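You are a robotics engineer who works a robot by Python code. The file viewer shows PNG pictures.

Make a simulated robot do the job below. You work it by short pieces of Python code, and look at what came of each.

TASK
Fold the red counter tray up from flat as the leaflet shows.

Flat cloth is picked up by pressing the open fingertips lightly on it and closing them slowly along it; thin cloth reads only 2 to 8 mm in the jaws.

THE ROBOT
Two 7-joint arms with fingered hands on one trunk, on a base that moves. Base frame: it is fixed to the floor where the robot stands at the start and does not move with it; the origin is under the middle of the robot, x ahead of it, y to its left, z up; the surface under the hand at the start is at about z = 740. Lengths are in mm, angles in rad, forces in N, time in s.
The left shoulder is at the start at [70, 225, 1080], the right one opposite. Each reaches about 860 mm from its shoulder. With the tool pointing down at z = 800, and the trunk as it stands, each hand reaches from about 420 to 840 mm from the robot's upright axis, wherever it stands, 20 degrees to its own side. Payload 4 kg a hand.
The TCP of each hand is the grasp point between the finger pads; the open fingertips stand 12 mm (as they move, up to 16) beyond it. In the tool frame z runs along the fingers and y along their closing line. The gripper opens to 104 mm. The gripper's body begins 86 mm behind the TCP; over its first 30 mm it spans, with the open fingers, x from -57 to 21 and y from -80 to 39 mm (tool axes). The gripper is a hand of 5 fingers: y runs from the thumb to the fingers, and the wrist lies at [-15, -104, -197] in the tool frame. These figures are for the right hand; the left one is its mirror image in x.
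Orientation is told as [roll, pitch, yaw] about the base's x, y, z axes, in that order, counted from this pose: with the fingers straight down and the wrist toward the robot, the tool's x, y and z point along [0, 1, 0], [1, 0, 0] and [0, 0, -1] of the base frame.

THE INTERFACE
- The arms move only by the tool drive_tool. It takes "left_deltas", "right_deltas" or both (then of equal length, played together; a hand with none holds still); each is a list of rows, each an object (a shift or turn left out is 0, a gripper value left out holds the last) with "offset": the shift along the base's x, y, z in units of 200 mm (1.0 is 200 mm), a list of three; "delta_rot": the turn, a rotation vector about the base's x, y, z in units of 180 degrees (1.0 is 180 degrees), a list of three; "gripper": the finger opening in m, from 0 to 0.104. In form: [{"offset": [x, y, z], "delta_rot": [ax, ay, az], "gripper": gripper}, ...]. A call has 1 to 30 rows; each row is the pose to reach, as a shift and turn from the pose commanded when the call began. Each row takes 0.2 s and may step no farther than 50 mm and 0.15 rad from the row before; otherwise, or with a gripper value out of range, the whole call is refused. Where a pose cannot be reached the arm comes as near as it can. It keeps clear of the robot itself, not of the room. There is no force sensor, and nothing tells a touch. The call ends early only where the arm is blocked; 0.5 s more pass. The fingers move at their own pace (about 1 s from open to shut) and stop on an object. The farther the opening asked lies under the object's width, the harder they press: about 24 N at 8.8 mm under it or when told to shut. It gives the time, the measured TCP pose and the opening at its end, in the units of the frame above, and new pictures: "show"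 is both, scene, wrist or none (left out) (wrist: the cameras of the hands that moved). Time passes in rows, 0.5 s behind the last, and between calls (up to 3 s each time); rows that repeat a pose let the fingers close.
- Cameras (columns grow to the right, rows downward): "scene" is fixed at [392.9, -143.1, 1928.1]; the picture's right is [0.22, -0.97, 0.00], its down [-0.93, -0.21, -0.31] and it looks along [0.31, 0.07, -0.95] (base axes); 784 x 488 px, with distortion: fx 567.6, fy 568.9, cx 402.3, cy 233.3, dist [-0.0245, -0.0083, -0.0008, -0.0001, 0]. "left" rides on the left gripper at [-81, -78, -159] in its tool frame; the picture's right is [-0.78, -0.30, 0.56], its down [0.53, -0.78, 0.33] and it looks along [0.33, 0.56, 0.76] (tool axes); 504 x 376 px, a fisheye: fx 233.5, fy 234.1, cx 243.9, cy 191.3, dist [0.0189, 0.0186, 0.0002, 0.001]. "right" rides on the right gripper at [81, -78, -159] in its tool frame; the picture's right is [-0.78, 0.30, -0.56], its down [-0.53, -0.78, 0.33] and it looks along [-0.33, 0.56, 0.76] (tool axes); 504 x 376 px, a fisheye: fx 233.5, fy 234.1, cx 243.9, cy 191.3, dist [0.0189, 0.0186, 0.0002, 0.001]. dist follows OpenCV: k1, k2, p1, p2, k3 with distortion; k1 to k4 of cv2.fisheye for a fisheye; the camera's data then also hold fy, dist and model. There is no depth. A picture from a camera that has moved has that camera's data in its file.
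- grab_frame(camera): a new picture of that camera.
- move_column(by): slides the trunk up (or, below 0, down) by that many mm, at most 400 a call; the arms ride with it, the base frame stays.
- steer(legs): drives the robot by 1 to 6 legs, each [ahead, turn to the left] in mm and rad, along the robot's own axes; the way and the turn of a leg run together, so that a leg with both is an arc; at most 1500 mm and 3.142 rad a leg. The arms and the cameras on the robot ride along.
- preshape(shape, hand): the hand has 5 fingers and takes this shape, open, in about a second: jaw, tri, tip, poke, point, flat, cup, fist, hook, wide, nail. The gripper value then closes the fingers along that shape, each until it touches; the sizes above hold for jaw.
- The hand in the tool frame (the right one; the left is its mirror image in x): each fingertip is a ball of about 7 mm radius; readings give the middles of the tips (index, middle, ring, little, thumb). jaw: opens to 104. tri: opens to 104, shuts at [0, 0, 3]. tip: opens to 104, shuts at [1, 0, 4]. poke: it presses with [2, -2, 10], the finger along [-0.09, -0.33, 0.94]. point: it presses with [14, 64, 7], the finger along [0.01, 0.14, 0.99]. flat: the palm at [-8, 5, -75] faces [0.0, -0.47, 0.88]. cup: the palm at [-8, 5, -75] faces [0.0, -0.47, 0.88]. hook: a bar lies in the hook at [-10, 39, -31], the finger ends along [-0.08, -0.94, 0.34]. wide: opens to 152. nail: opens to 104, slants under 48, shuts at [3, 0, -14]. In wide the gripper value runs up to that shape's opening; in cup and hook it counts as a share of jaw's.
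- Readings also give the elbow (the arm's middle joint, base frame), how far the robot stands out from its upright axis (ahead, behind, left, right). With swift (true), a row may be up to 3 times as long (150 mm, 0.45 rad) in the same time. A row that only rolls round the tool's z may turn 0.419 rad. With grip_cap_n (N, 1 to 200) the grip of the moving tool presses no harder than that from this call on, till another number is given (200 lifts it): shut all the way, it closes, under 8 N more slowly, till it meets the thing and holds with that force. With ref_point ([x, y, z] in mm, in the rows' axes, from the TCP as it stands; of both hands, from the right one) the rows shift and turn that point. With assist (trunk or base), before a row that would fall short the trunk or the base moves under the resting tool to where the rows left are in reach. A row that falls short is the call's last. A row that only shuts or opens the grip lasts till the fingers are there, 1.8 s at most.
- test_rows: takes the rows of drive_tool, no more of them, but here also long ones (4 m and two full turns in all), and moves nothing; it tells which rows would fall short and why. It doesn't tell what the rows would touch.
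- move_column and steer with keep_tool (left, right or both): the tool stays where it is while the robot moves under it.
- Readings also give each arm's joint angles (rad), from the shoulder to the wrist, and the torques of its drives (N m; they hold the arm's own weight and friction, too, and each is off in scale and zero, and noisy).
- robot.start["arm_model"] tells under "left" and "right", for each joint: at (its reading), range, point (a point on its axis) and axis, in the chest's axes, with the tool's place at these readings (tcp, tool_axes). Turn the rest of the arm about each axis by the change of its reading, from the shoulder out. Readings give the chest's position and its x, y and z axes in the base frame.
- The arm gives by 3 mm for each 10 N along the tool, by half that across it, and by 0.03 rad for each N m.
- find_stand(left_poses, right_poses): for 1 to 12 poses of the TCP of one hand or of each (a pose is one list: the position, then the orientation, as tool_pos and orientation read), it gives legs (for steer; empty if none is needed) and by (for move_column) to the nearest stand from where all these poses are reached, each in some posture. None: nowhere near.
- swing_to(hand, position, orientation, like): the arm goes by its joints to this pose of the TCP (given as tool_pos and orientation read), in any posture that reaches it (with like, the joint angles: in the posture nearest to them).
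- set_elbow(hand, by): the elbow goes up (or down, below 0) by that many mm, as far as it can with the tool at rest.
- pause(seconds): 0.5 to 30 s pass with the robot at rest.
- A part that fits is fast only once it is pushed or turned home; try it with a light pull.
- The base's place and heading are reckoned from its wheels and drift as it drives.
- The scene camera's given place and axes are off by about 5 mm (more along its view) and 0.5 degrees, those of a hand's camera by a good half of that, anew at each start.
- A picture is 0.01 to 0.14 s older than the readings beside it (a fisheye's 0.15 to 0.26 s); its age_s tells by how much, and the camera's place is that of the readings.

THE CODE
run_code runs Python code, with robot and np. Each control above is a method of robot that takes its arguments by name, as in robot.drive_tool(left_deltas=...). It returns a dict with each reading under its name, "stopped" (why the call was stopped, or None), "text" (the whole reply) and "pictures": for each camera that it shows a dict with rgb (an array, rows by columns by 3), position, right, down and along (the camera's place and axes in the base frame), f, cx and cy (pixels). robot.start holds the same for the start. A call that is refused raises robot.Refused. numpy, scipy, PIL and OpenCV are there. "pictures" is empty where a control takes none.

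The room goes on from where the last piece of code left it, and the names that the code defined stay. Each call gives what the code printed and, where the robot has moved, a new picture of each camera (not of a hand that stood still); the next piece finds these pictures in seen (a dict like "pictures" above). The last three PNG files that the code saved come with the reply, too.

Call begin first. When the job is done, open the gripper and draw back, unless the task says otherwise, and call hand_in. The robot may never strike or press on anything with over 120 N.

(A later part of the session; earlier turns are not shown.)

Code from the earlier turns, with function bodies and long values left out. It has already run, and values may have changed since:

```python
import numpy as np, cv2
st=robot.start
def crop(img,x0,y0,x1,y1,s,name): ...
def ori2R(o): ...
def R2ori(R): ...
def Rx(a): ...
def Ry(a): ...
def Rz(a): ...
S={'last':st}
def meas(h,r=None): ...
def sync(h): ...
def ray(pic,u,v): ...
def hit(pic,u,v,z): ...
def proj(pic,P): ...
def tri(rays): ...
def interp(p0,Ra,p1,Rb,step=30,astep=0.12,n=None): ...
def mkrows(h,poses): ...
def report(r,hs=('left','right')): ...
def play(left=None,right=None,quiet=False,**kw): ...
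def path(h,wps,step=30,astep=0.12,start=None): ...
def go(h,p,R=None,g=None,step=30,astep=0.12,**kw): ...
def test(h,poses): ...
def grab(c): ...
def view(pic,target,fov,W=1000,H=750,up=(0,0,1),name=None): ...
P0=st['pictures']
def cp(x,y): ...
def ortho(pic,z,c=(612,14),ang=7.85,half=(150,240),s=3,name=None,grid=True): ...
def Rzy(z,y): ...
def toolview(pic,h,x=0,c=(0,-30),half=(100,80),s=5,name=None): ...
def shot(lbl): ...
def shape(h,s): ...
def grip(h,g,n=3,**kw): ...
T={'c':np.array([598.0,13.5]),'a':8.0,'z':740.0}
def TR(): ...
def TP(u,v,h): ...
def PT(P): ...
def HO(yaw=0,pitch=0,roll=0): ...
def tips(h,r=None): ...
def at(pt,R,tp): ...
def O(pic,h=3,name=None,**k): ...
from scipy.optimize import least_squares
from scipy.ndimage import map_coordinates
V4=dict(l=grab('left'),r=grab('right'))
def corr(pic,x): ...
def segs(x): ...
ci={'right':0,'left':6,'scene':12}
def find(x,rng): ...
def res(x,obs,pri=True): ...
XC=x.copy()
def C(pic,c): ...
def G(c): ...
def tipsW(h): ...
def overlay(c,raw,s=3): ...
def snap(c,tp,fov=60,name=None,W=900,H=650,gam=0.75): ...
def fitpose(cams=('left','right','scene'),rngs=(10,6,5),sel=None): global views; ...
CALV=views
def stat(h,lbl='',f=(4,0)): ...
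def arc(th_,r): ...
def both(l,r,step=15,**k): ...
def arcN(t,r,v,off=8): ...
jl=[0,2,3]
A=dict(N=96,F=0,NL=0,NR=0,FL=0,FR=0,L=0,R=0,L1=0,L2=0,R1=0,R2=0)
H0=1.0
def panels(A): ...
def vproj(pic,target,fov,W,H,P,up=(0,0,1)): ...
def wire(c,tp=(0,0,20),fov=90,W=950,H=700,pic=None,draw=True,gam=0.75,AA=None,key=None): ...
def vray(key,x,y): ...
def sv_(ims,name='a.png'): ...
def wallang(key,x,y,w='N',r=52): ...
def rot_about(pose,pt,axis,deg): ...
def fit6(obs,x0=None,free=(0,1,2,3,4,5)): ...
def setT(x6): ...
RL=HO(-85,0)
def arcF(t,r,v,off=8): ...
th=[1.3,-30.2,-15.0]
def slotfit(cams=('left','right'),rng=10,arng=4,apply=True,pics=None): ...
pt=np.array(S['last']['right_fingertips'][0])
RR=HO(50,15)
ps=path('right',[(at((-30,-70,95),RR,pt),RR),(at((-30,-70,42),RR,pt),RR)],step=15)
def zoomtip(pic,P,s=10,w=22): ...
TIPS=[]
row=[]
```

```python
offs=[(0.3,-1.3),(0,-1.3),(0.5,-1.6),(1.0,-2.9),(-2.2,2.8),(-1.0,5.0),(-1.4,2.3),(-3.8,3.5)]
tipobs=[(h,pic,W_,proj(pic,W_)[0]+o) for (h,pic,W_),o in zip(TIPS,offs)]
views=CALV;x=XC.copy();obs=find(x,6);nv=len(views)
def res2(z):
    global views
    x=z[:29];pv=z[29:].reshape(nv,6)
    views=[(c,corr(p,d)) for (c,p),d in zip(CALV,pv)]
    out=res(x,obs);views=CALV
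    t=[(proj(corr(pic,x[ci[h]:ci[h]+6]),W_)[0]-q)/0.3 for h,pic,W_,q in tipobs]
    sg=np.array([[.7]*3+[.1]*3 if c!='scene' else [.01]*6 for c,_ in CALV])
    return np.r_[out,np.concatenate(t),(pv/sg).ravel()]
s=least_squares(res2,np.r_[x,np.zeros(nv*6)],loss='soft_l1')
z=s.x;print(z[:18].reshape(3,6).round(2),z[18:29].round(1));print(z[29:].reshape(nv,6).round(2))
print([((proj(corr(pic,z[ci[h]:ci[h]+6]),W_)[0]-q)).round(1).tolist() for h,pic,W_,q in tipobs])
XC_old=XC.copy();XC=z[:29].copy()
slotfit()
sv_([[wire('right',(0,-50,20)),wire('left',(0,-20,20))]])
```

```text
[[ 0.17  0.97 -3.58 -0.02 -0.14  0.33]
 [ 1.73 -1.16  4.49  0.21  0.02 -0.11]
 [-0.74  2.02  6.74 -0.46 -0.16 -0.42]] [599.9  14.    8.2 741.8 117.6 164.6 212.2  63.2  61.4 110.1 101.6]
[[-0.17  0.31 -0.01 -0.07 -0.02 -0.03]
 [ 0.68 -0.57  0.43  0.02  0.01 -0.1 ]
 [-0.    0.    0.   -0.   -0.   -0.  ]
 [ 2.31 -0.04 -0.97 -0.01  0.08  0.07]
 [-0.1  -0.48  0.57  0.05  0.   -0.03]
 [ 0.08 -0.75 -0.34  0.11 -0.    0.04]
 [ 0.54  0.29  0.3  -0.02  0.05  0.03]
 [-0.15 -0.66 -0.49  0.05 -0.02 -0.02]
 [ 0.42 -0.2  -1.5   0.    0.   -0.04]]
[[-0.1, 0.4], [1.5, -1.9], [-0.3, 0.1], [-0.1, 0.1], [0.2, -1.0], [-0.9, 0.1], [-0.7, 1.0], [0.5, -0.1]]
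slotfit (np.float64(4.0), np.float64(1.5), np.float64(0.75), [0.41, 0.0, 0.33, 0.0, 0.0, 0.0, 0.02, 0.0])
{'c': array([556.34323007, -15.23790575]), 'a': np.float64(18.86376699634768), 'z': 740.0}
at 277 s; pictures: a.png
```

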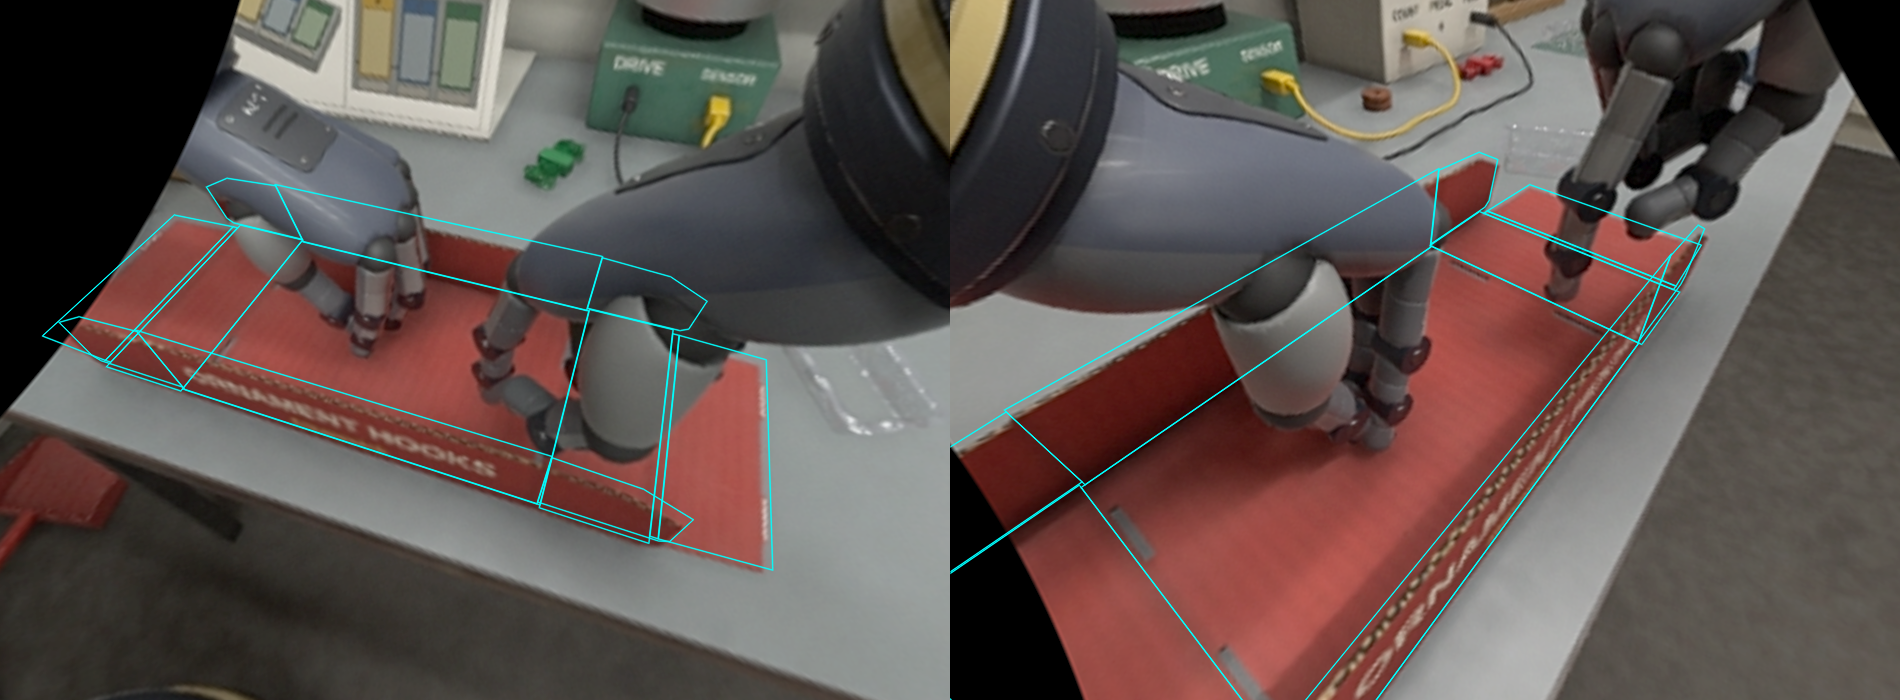

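```python
WU=65.5;EV=103.4;LV=104.9;HW=52.2;HE=52.7;SP=4.0;FLP=50.7;SLV=100.9
def panels(A):
    out={}
    out['base']=np.array([[WU,LV,H0],[WU,-LV,H0],[-WU,-LV,H0],[-WU,LV,H0]])
    for w,su in(('N',-1),('F',1)):
        a=np.radians(A[w]);d=np.array([su*np.cos(a),0,np.sin(a)]);n=np.array([-su*np.sin(a),0,np.cos(a)]);o=np.array([su*WU,0,H0]);ev=np.array([0,1.,0])
        out[w]=np.array([o+s*d+t*ev for s,t in((0,EV),(HW,EV),(HW,-EV),(0,-EV))])
        for e,sv in(('L',1),('R',-1)):
            b=np.radians(A[w+e]);g=sv*ev*np.cos(b)+n*np.sin(b)
            out[w+e]=np.array([o+sv*EV*ev+s*d+t*g for s,t in((2.5,0),(2.5,57),(6,61.3),(35,61.3),(48,38),(51,0))])
    for e,sv in(('L',1),('R',-1)):
        o=np.array([0,sv*LV,H0]);eu=np.array([1.,0,0]);a=0
        for nm,ln,w0,w1 in((e,HE,67,67),(e+'1',SP,63.7,63.7),(e+'2',FLP,63.7,61.2)):
            a+=np.radians(A[nm]);d=np.array([0,sv*np.cos(a),np.sin(a)])
            out[nm]=np.array([o+w0*eu,o+ln*d+w1*eu,o+ln*d-w1*eu,o-w0*eu]);o=o+ln*d
    return out
def sample(pic,PTs):
    W_=np.array([*T['c'],T['z']])+PTs.reshape(-1,3)@TR().T
    m=proj(pic,W_).reshape(*PTs.shape[:2],2).astype(np.float32)
    return cv2.remap(np.asarray(pic['rgb']).astype(np.uint8),m[...,0],m[...,1],cv2.INTER_CUBIC)
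def strip(pic,w,a0=70,a1=110):
    su=-1 if w=='N' else 1
    aa=np.radians(np.linspace(a1,a0,240))[:,None];vv=np.linspace(110,-110,880)[None,:]
    P=np.stack([su*(WU+HW*np.cos(aa))+0*vv,vv+0*aa,H0+HW*np.sin(aa)+0*vv],-1)
    im=sample(pic,P);im=(255*(im/255.)**0.75).astype(np.uint8)
    for a in range(a0+5,a1,5):
        y=int((a1-a)/(a1-a0)*239);im[y,::8]=(0,255,255);cv2.putText(im,w+str(a),(0,y),0,0.45,(0,255,255),1)
    return im
def strips(cams=('left','right'),name='b.png'):
    ps=[G(c) for c in cams];sv_([[strip(p,w) for p in ps] for w in 'FN'],name)
strips()
```

```text
at 277 s; pictures: b.png
```

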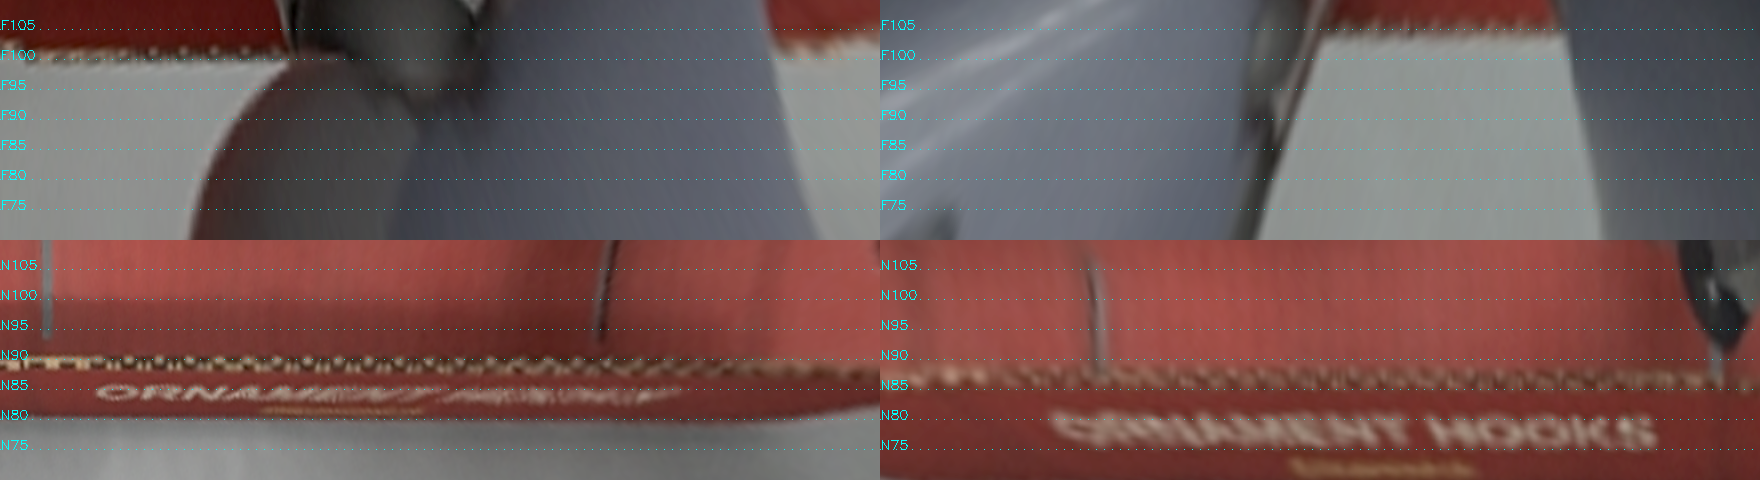

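```python
A['N']=89;RR=HO(50,15)
play(right=path('right',[(at((35,-70,42),RR,pt),RR)],step=12),quiet=True)
play(right=path('right',[(at((59.5,-70,42),RR,pt),RR)],step=3),quiet=True);stat('right',f=(0,))
play(right=path('right',[(at((30,-70,44),RR,pt),RR)],step=8),quiet=True)
A['F']=89
strips()
```

```text
[[58.5, -69.7, 43.5]] e [-0.8  0.2  1.5] [13.9, 63.1, -0.1] [22.25, 0.86, 3.33, 1.72, 0.21, 0.86, -0.17]
at 282 s; pictures: scene, right, b.png
```

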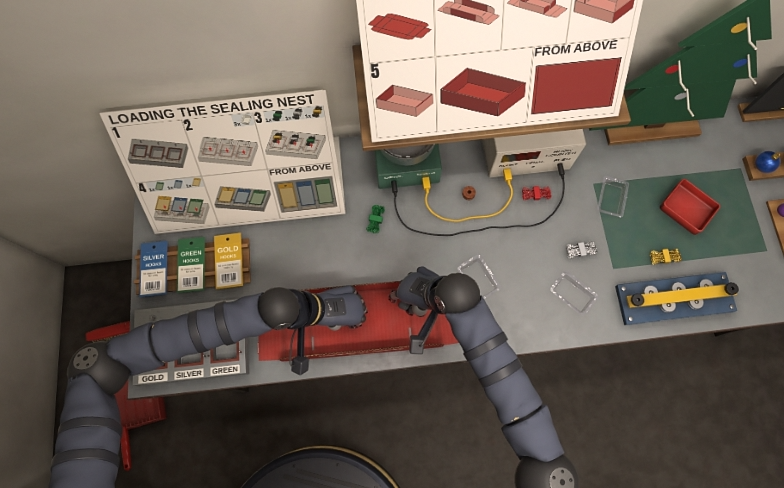

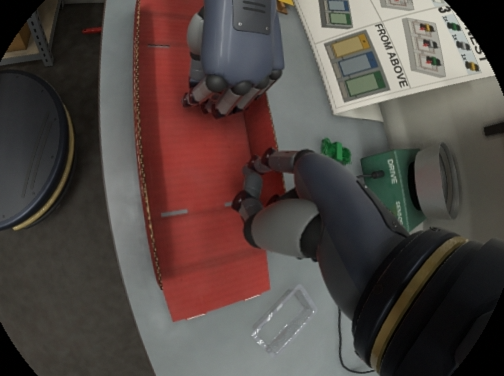

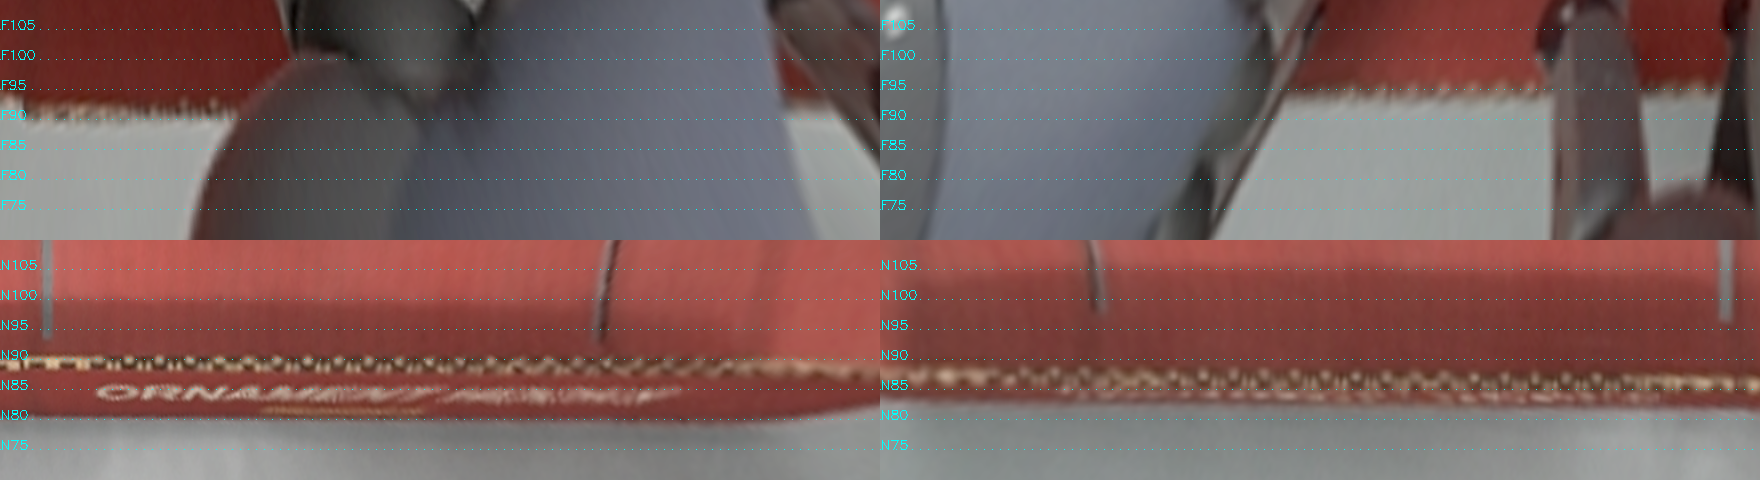

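```python
A['F']=91
def earP(w,e,b,r=45,off=8,h=32):
    su=-1 if w=='N' else 1;sv=1 if e=='L' else -1;b=np.radians(b)
    g=np.array([-su*np.sin(b),sv*np.cos(b)]);n=np.array([su*np.cos(b),sv*np.sin(b)])
    q=np.array([su*WU,sv*EV])+r*g+off*n;return (q[0],q[1],h)
def upP(p,h): return (p[0],p[1],h)
play(right=path('right',[(at((30,-70,80),RR,pt),RR),(at(upP(earP('N','R',-15),80),RR,pt),RR),(at(earP('N','R',-15),RR,pt),RR)],step=18),quiet=True);stat('right',f=(0,4))
play(right=[(at(earP('N','R',b),RR,pt),RR) for b in np.arange(-5,136,10)],quiet=True);stat('right',f=(0,4))
A['NR']=135
r0=[wire('right',(-20,-90,20),fov=70),wire('left',(-20,-90,20),fov=55)]
play(right=[(at(earP('N','R',b),RR,pt),RR) for b in (125,112,100,88,76,64)],quiet=True)
A['NR']=90
sv_([r0,[wire('right',(-20,-90,20),fov=70),wire('left',(-20,-90,20),fov=55)]])
```

```text
[[-84.0, -145.7, 32.4], [-101.1, -162.0, 67.2]] e [ 1.  -0.6  0.8] [13.6, 62.9, 0.4] [16.03, 5.15, 3.87, 1.2, 0.22, 0.8, -0.25]
 [[-28.1, -79.0, 32.5], [-45.2, -95.8, 66.7]] e [ 0.  -1.9  0.4] [14.0, 63.1, -0.2] [18.72, 2.26, 3.81, 1.51, 0.39, 0.63, -0.15]
at 291 s; pictures: scene, right, a.png
```

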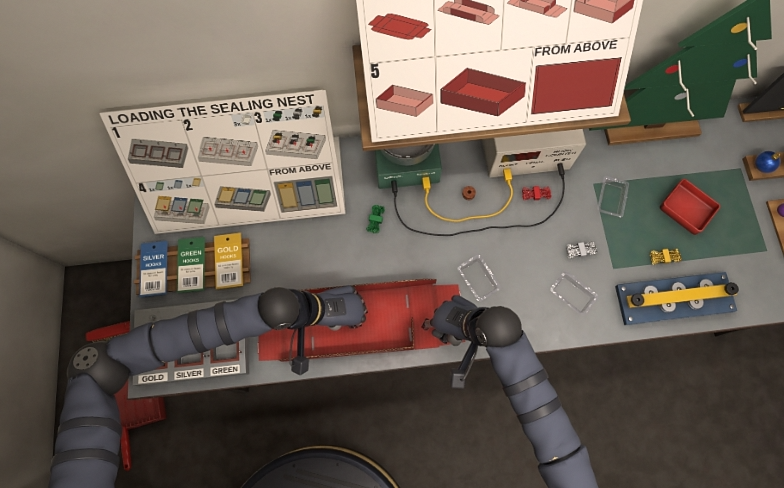

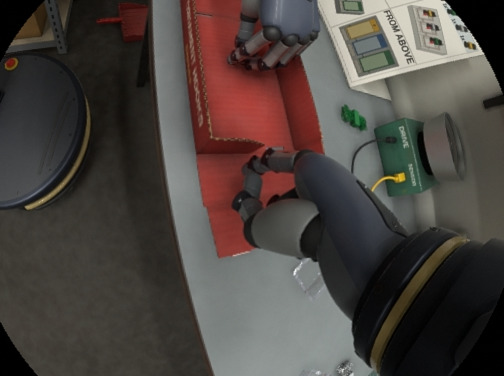

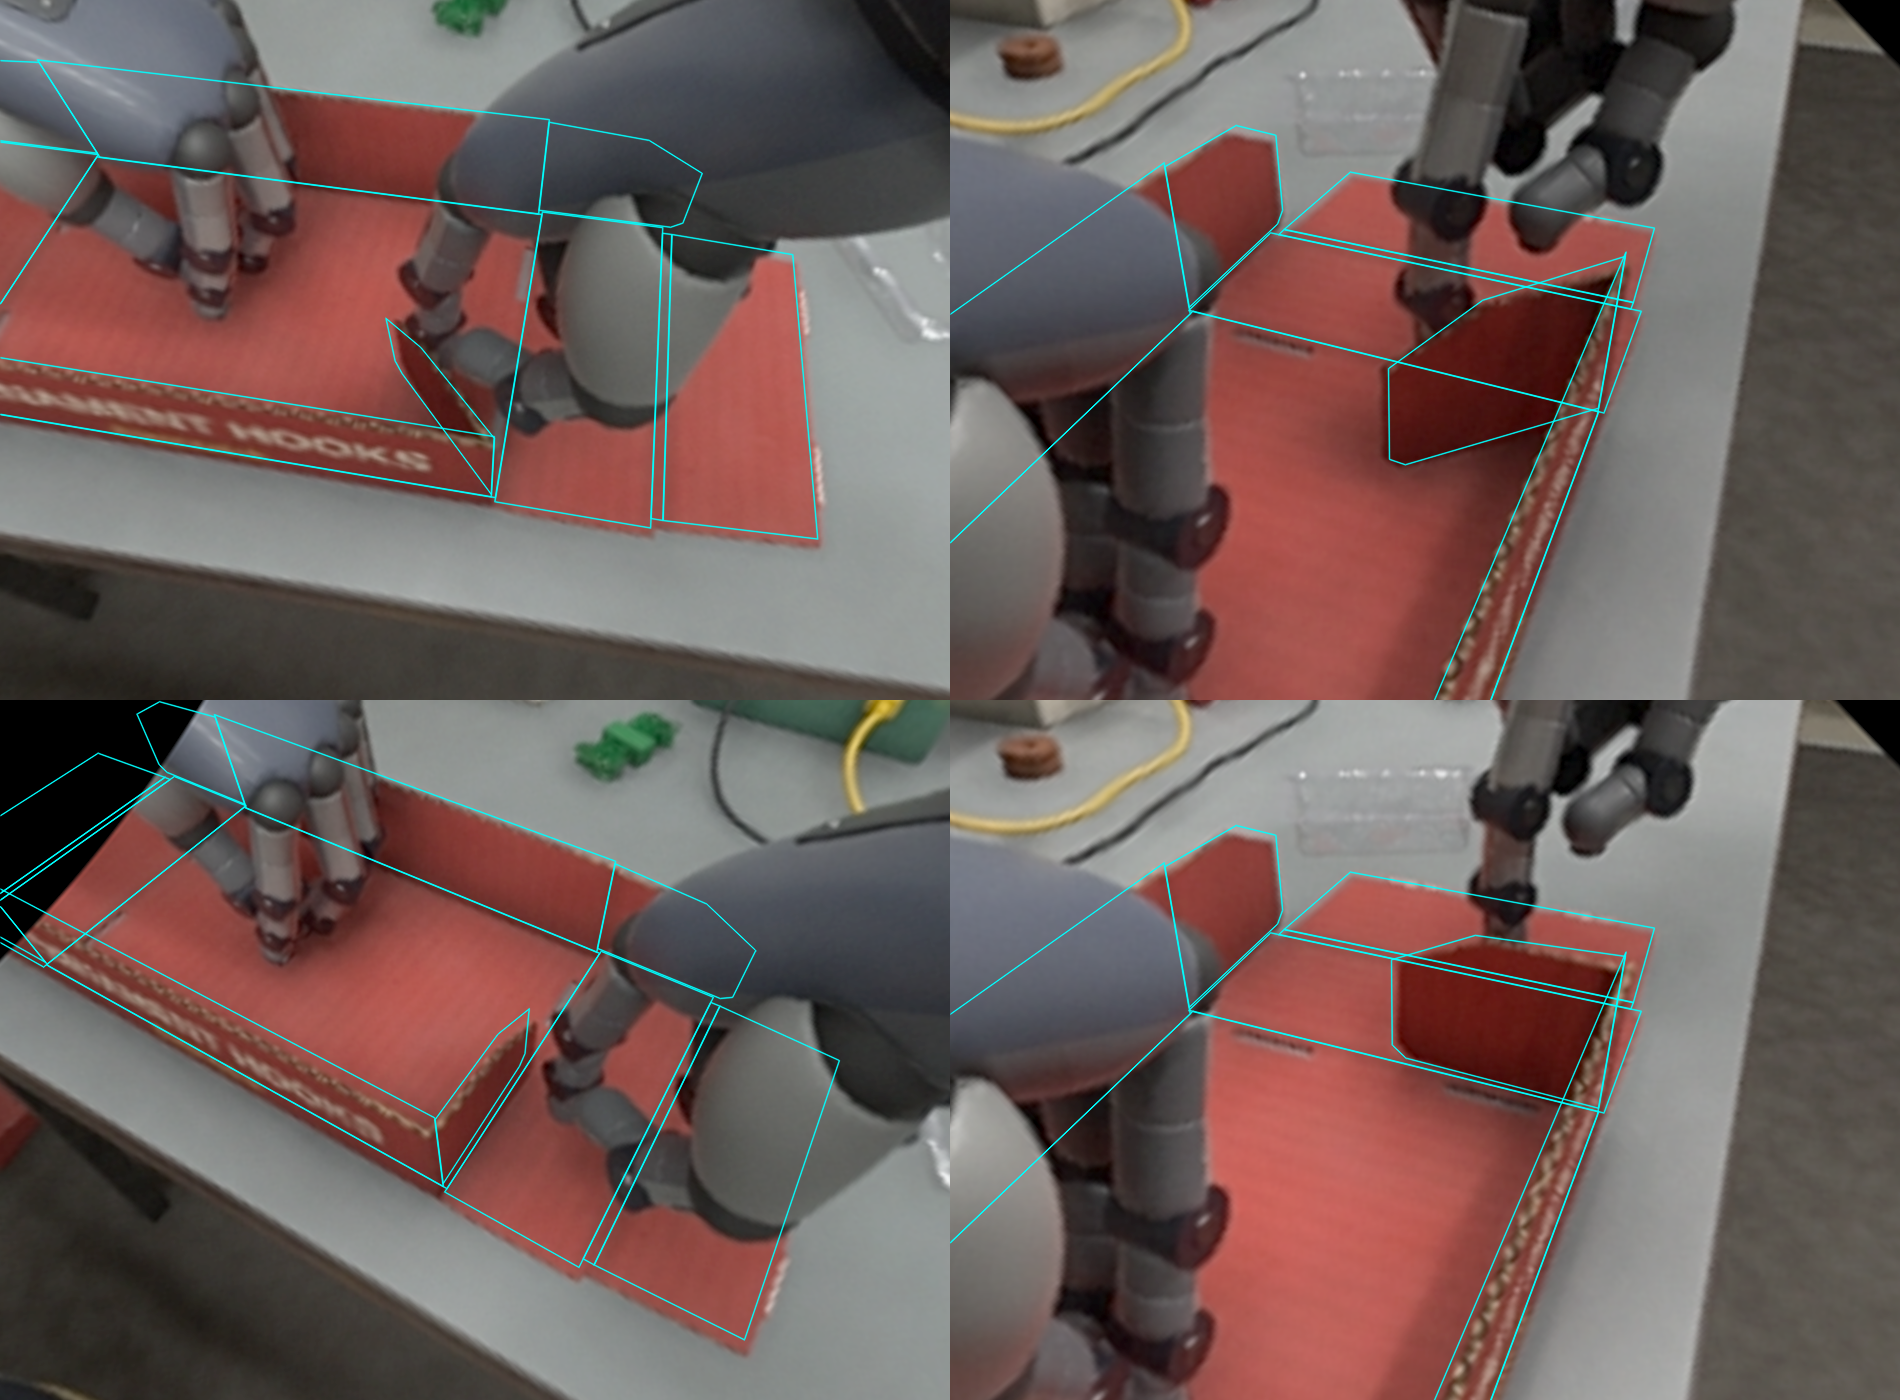

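```python
setT([-1.3,-0.5,0,0,0,-0.4]);A['NR']=89
play(right=path('right',[(at(upP(earP('N','R',64),80),RR,pt),RR),(at(upP(earP('F','R',-15),80),RR,pt),RR),(at(earP('F','R',-15),RR,pt),RR)],step=18),quiet=True);stat('right',f=(0,4))
play(right=[(at(earP('F','R',b),RR,pt),RR) for b in np.arange(-3,138,10)],quiet=True);stat('right',f=(0,4))
A['FR']=137
r0=[wire('right',(20,-90,20),fov=70),wire('left',(0,-90,20),fov=55)]
play(right=[(at(earP('F','R',b),RR,pt),RR) for b in (125,112,100,88,76,64)],quiet=True)
play(right=path('right',[(at((20,-140,90),RR,pt),RR)],step=18),quiet=True)
A['FR']=90
sv_([r0,[wire('right',(0,-90,20),fov=70),wire('left',(0,-90,20),fov=55)]])
```

```text
{'c': array([555.27471259, -16.13136554]), 'a': np.float64(18.463766996347683), 'z': 740.0}
 [[84.7, -142.6, 32.5], [68.4, -159.0, 65.7]] e [ 0.6  2.5 -0.7] [14.1, 62.1, -1.0] [23.19, 2.06, 2.32, 2.17, 0.32, 0.62, -0.14]
 [[30.2, -75.5, 34.8], [13.8, -91.8, 67.9]] e [2.  0.8 1.6] [14.1, 62.1, -1.0] [20.86, 1.38, 3.35, 1.23, 0.25, 0.86, -0.22]
at 300 s; pictures: scene, right, a.png
```

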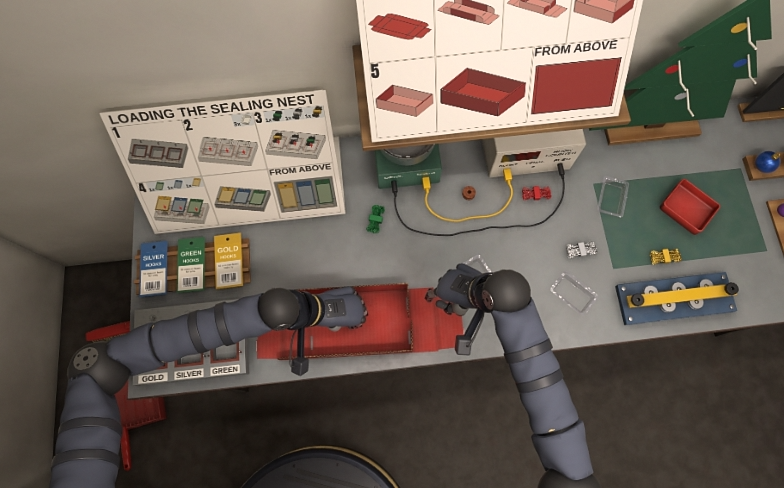

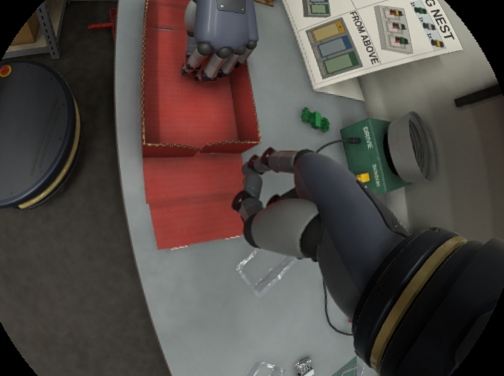

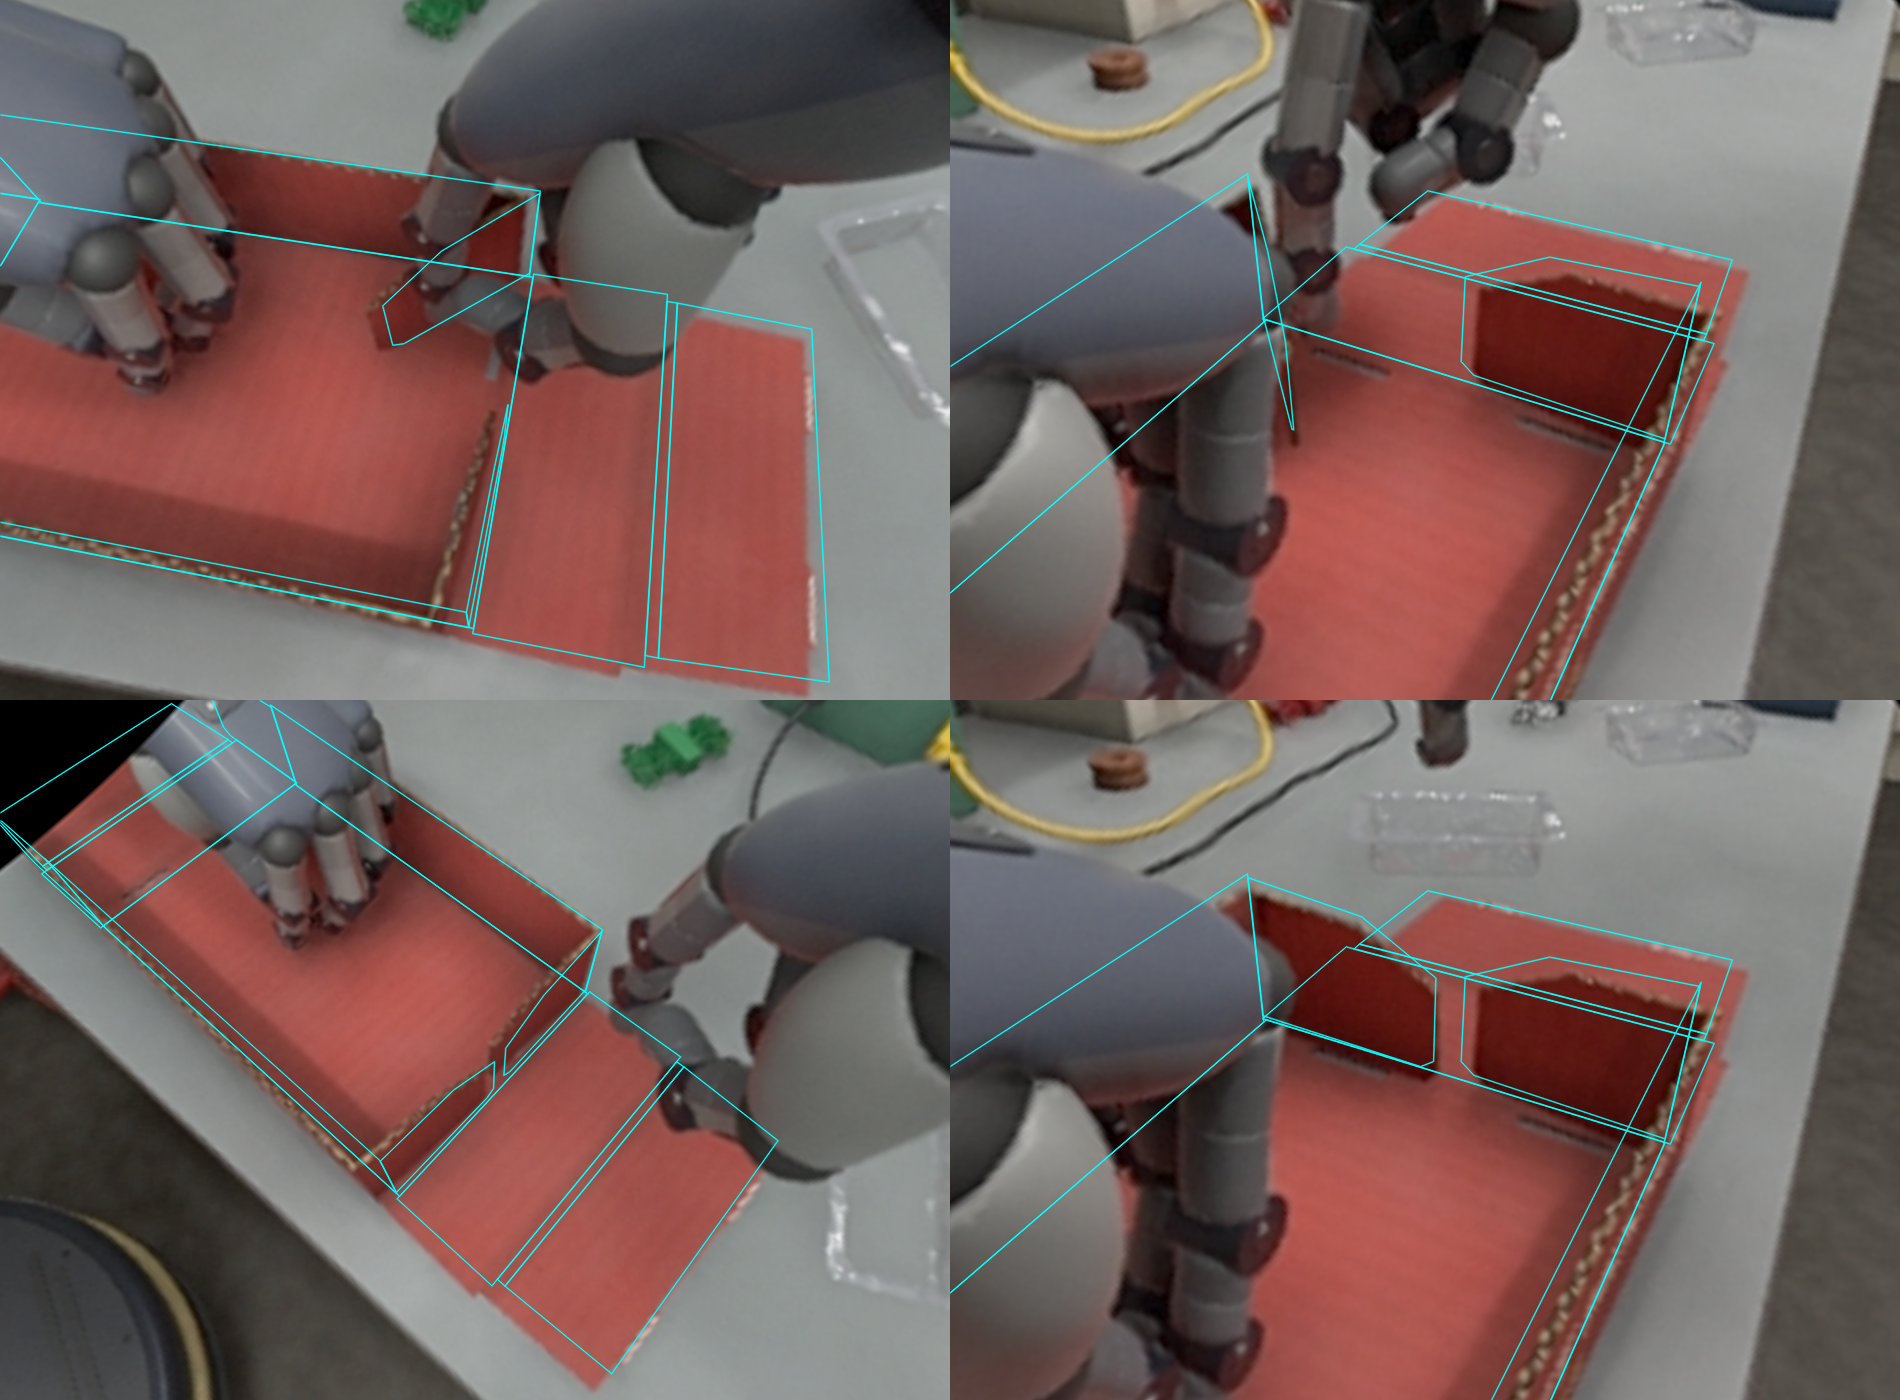

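```python
stat('left',f=(0,1,2,3,4))
slotfit()
sv_([[wire('right',(0,-60,20),fov=80),wire('left',(0,0,20),fov=90)]])
strips()
```

```text
[[-8.6, 21.3, 10.6], [8.4, 22.5, 10.4], [23.7, 21.9, 12.6], [40.8, 22.3, 25.5], [-0.2, 21.8, 13.5]] e [-2.  -1.5  8.3] [-5.8, 1.1, 2.7] [10.98, 1.59, 2.08, 0.51, -0.96, -0.5, -0.17]
slotfit (np.float64(-2.5), np.float64(3.0), np.float64(-1.75), [0.41, 0.0, 0.34, 0.0, 0.0, 0.0, 0.0, 0.0])
{'c': array([551.95328762, -14.07755538]), 'a': np.float64(16.713766996347683), 'z': 740.0}
at 300 s; pictures: a.png, b.png
```

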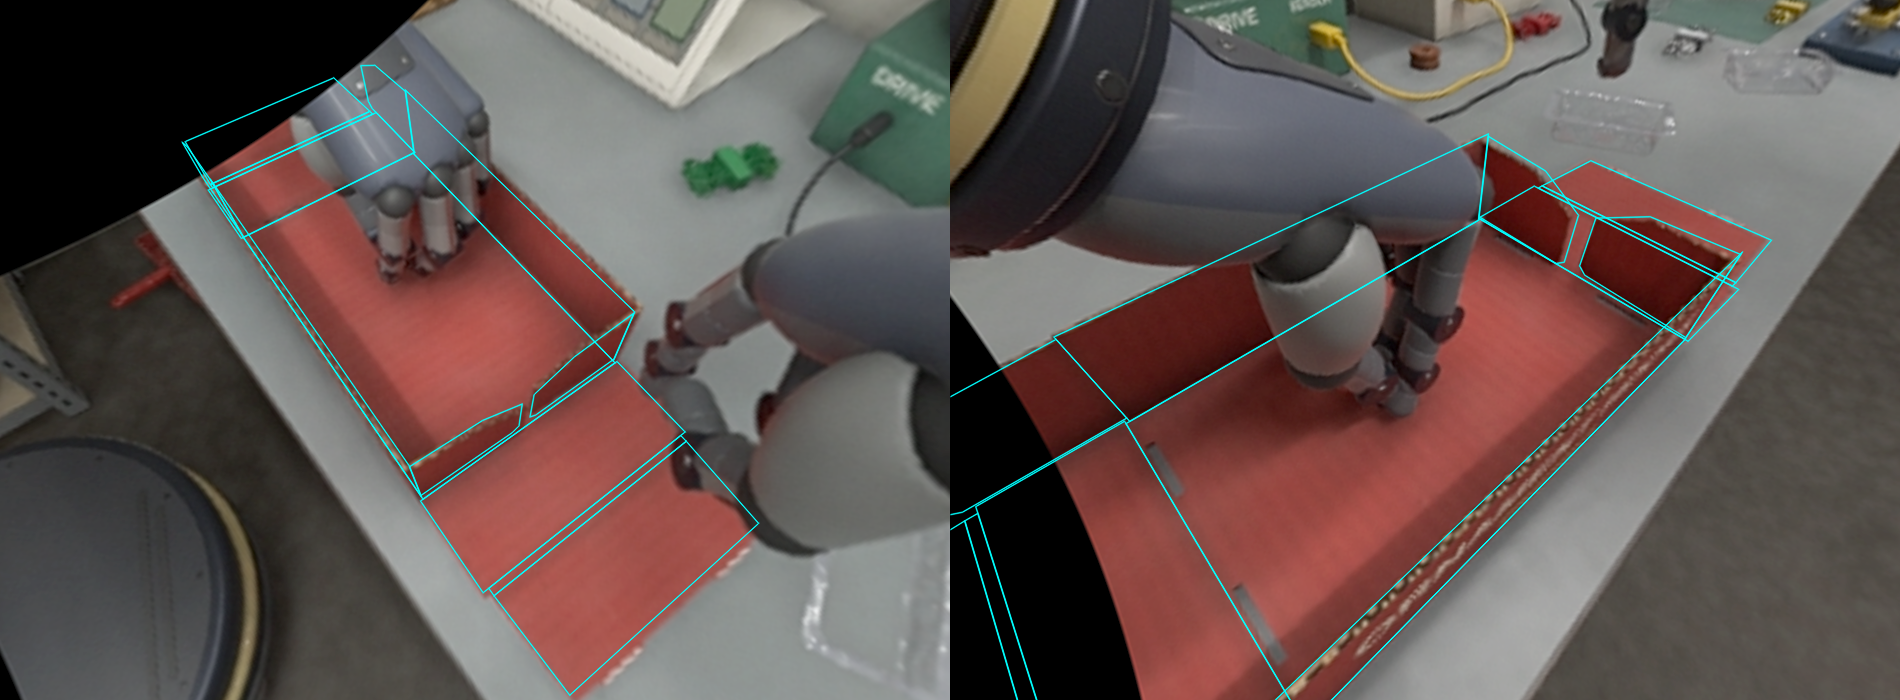

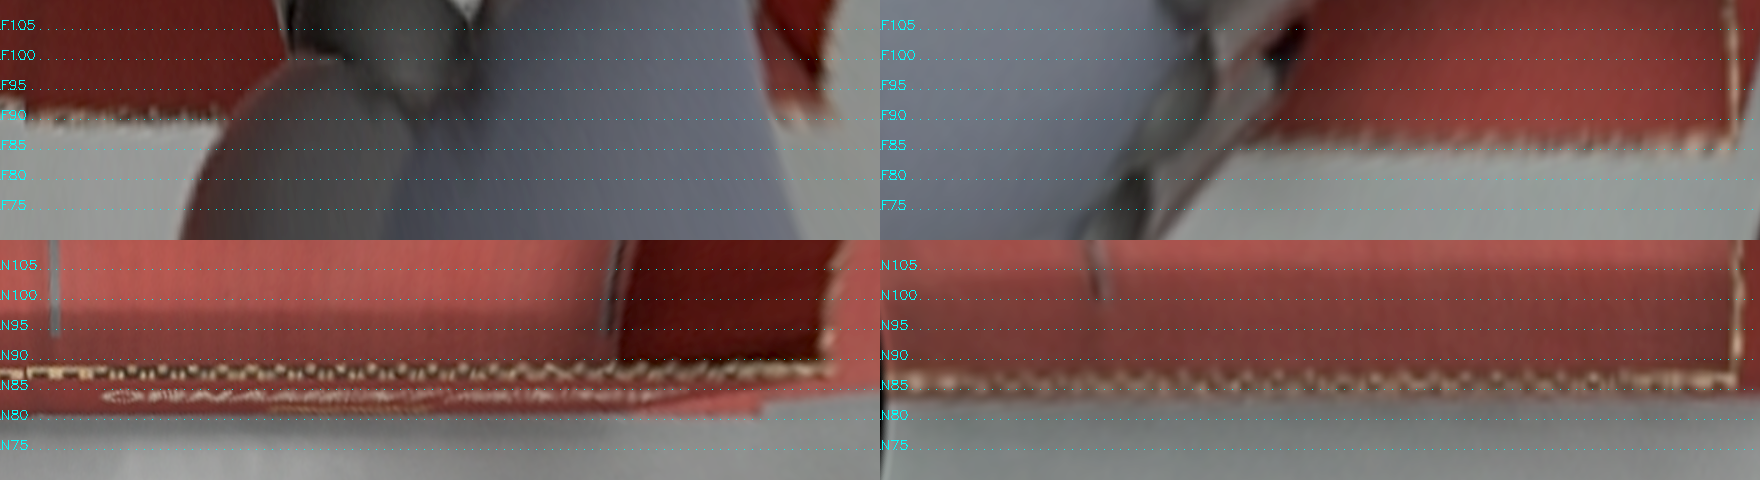

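```python
A.update(N=88,F=88,NR=88,FR=93)
play(left=path('left',[(at((-5,24,30),RL,jl),RL),(at((-5,40,100),RL,jl),RL),(TP(-20,170,140),HO(-60,10))],step=15),right=path('right',[(TP(-10,-150,140),HO(70,0))],step=18),quiet=True)
shape('right','jaw');grip('right',2,8)
shape('left','point');S['last']=robot.pause(seconds=0.7);print(S['last']['left_fingertips'],S['last']['right_fingertips'])
ptl=np.array(S['last']['left_fingertips'][0]);RL=HO(-60,15);RR=HO(75,0);jr=[0,2,3]
ps=path('right',[(at((-12,-25,100),RR,jr),RR),(at((-12,-25,14),RR,jr),RR)],step=18)
test('right',ps[-1:])
play(right=ps)
go('right',at((-12,-25,2),RR,jr),RR,step=3,quiet=True);stat('right',f=(0,1,2,3,4))
slotfit()
sv_([[wire('right',(0,0,20),fov=90),wire('left',(0,60,20),fov=80)]])
```

```text
[[-13.5, 61.7, 1.1], [10.3, -6.6, -57.0], [25.4, -9.9, -62.6], [36.8, -10.2, -67.3], [-17.9, 30.9, -27.7]] [[3.4, 6.8, 3.8], [-9.4, 1.9, 4.4], [-27.6, 3.9, 0.2], [-43.6, 4.2, -12.2], [-0.3, 0.3, 0.5]]
every row is in reach
right fingertips at the last pose, as now bent (base frame): [[546.0, -36.0, 754.0], [558.0, -41.0, 755.0], [576.0, -39.0, 758.0], [591.0, -37.0, 770.0], [549.0, -43.0, 757.0]]
right pos [544.7 -44.  759.3] err [-3.  -0.5  2.3] aerr [-0.1  0.2  0. ] open 0.3 q [1.1, 0.487, -1.206, 1.401, 1.616, -1.175, -0.86] elb [341.0, -360.9, 949.0]
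 [[-13.3, -17.2, 11.1], [-2.5, -25.4, 12.3], [14.7, -28.1, 14.7], [30.2, -32.1, 27.1], [-12.6, -24.5, 14.4]] e [-0.5  2.2  9.9] [2.2, 7.2, 3.9] [12.39, 2.68, -0.04, -0.09, -0.77, 0.12, -0.42]
slotfit (np.float64(-0.5), np.float64(0.5), np.float64(0.25), [0.27, 0.0, 0.28, 0.0, 0.16, 0.12, 0.13, 0.21])
{'c': array([551.33061558, -13.742474  ]), 'a': np.float64(16.963766996347683), 'z': 740.0}
at 319 s; pictures: scene, right, left, a.png
```

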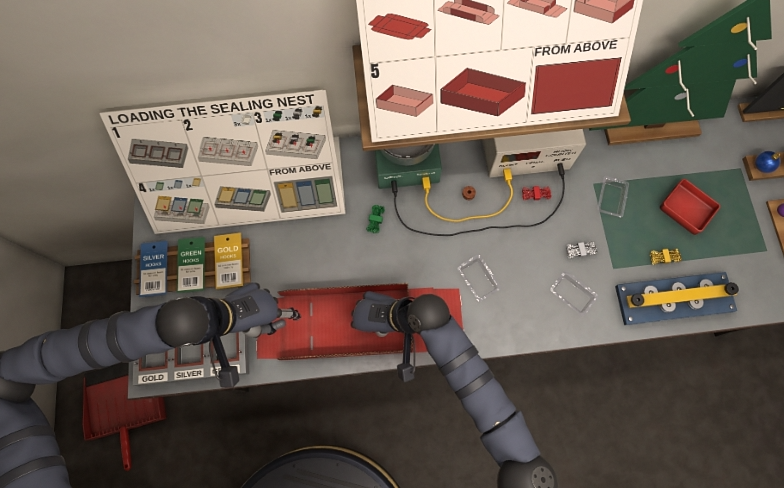

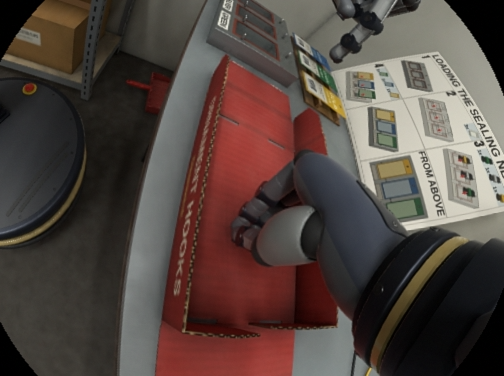

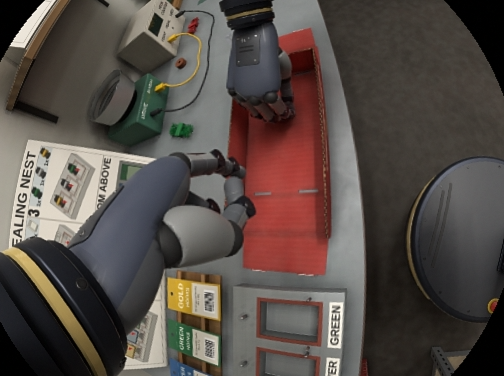

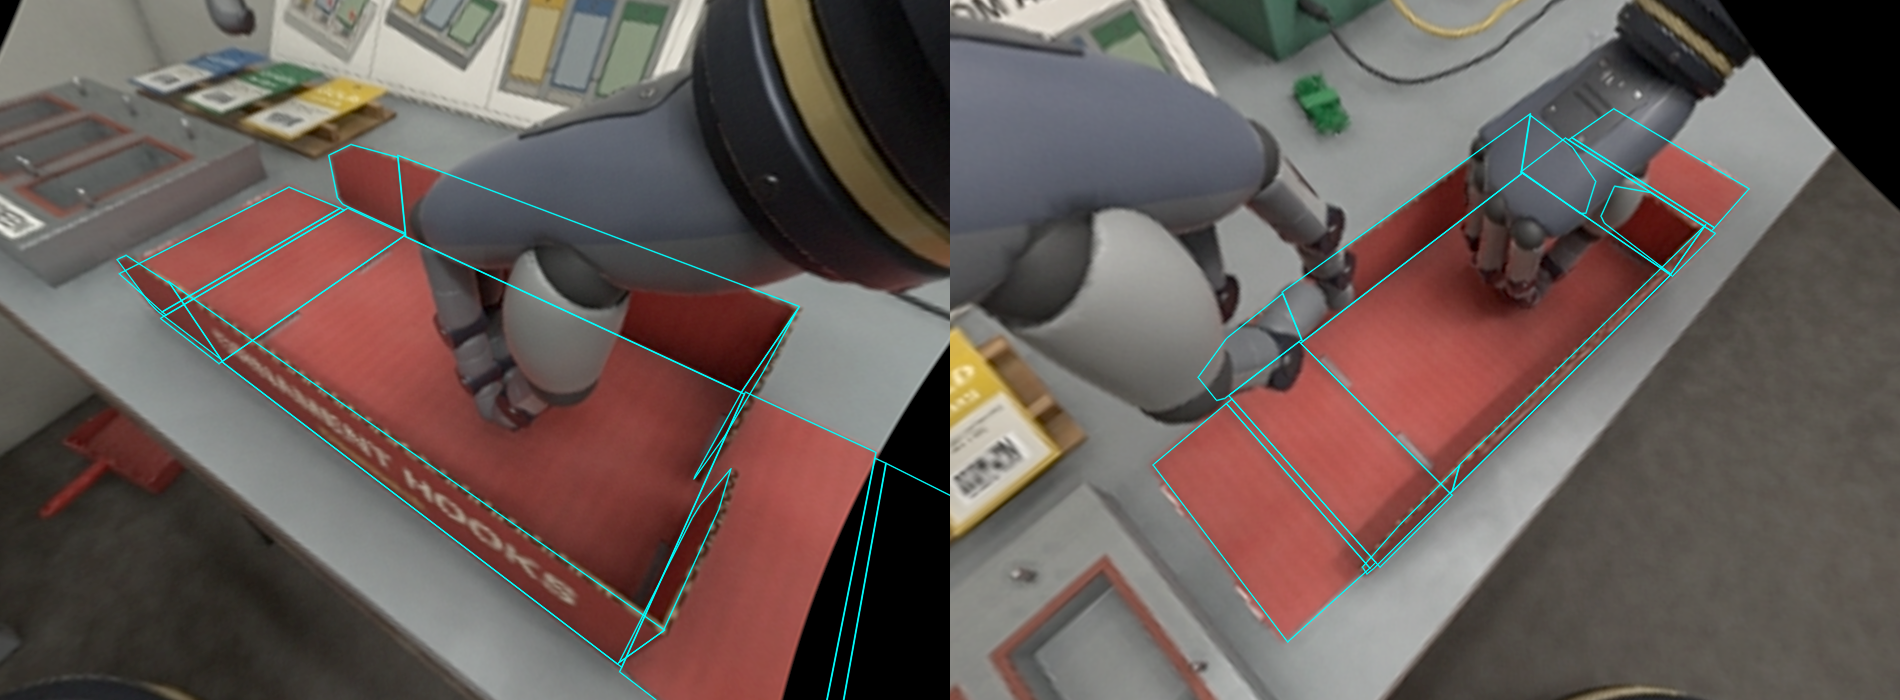

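```python
def foldear(h,w,e,R,tp,bmax=137):
    q=tips(h)[0]
    play(**{h:path(h,[(at(upP(q,max(q[2],80)),R,tp),R),(at(upP(earP(w,e,-15),80),R,tp),R),(at(earP(w,e,-15),R,tp),R)],step=18)},quiet=True);stat(h,f=(0,4))
    for bs in (np.arange(-3,70,10),np.arange(75,106,6),np.linspace(113,bmax,4)):
        play(**{h:[(at(earP(w,e,b),R,tp),R) for b in bs]},quiet=True);stat(h,bs[-1],f=(0,))
    play(**{h:[(at(earP(w,e,b),R,tp),R) for b in (125,112,100,88,76,64)]},quiet=True)
foldear('left','N','L',RL,ptl)
A['NL']=90
slotfit(cams=('right',),apply=False)
sv_([[wire('right',(0,90,20),fov=60),wire('left',(0,60,20),fov=80)]])
```

```text
[[-84.4, 145.0, 32.8], [-99.1, 163.5, 68.9]] e [0.4 0.2 0.6] [-13.5, 61.7, 1.1] [10.62, 1.79, 6.0, 2.38, -0.25, 0.51, -0.05]
67 [[-26.4, 128.7, 31.8]] e [ 0.9  0.5 -0.3] [-13.5, 61.7, 1.1] [12.86, 0.34, 6.86, 1.27, -0.36, 0.54, 0.05]
105 [[-18.7, 98.6, 32.9]] e [ 0.6 -0.2 -0.4] [-13.3, 62.3, -0.2] [13.8, 0.88, 6.78, 2.27, -0.3, 0.43, 0.06]
137.0 [[-28.6, 74.7, 33.1]] e [0.  0.9 0.1] [-14.3, 63.4, -0.2] [13.37, -0.01, 6.94, 1.97, -0.27, 0.6, 0.02]
slotfit (np.float64(0.0), np.float64(-0.5), np.float64(0.0), [0.17, 0.12, 0.17, 0.25])
at 329 s; pictures: scene, left, a.png
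```

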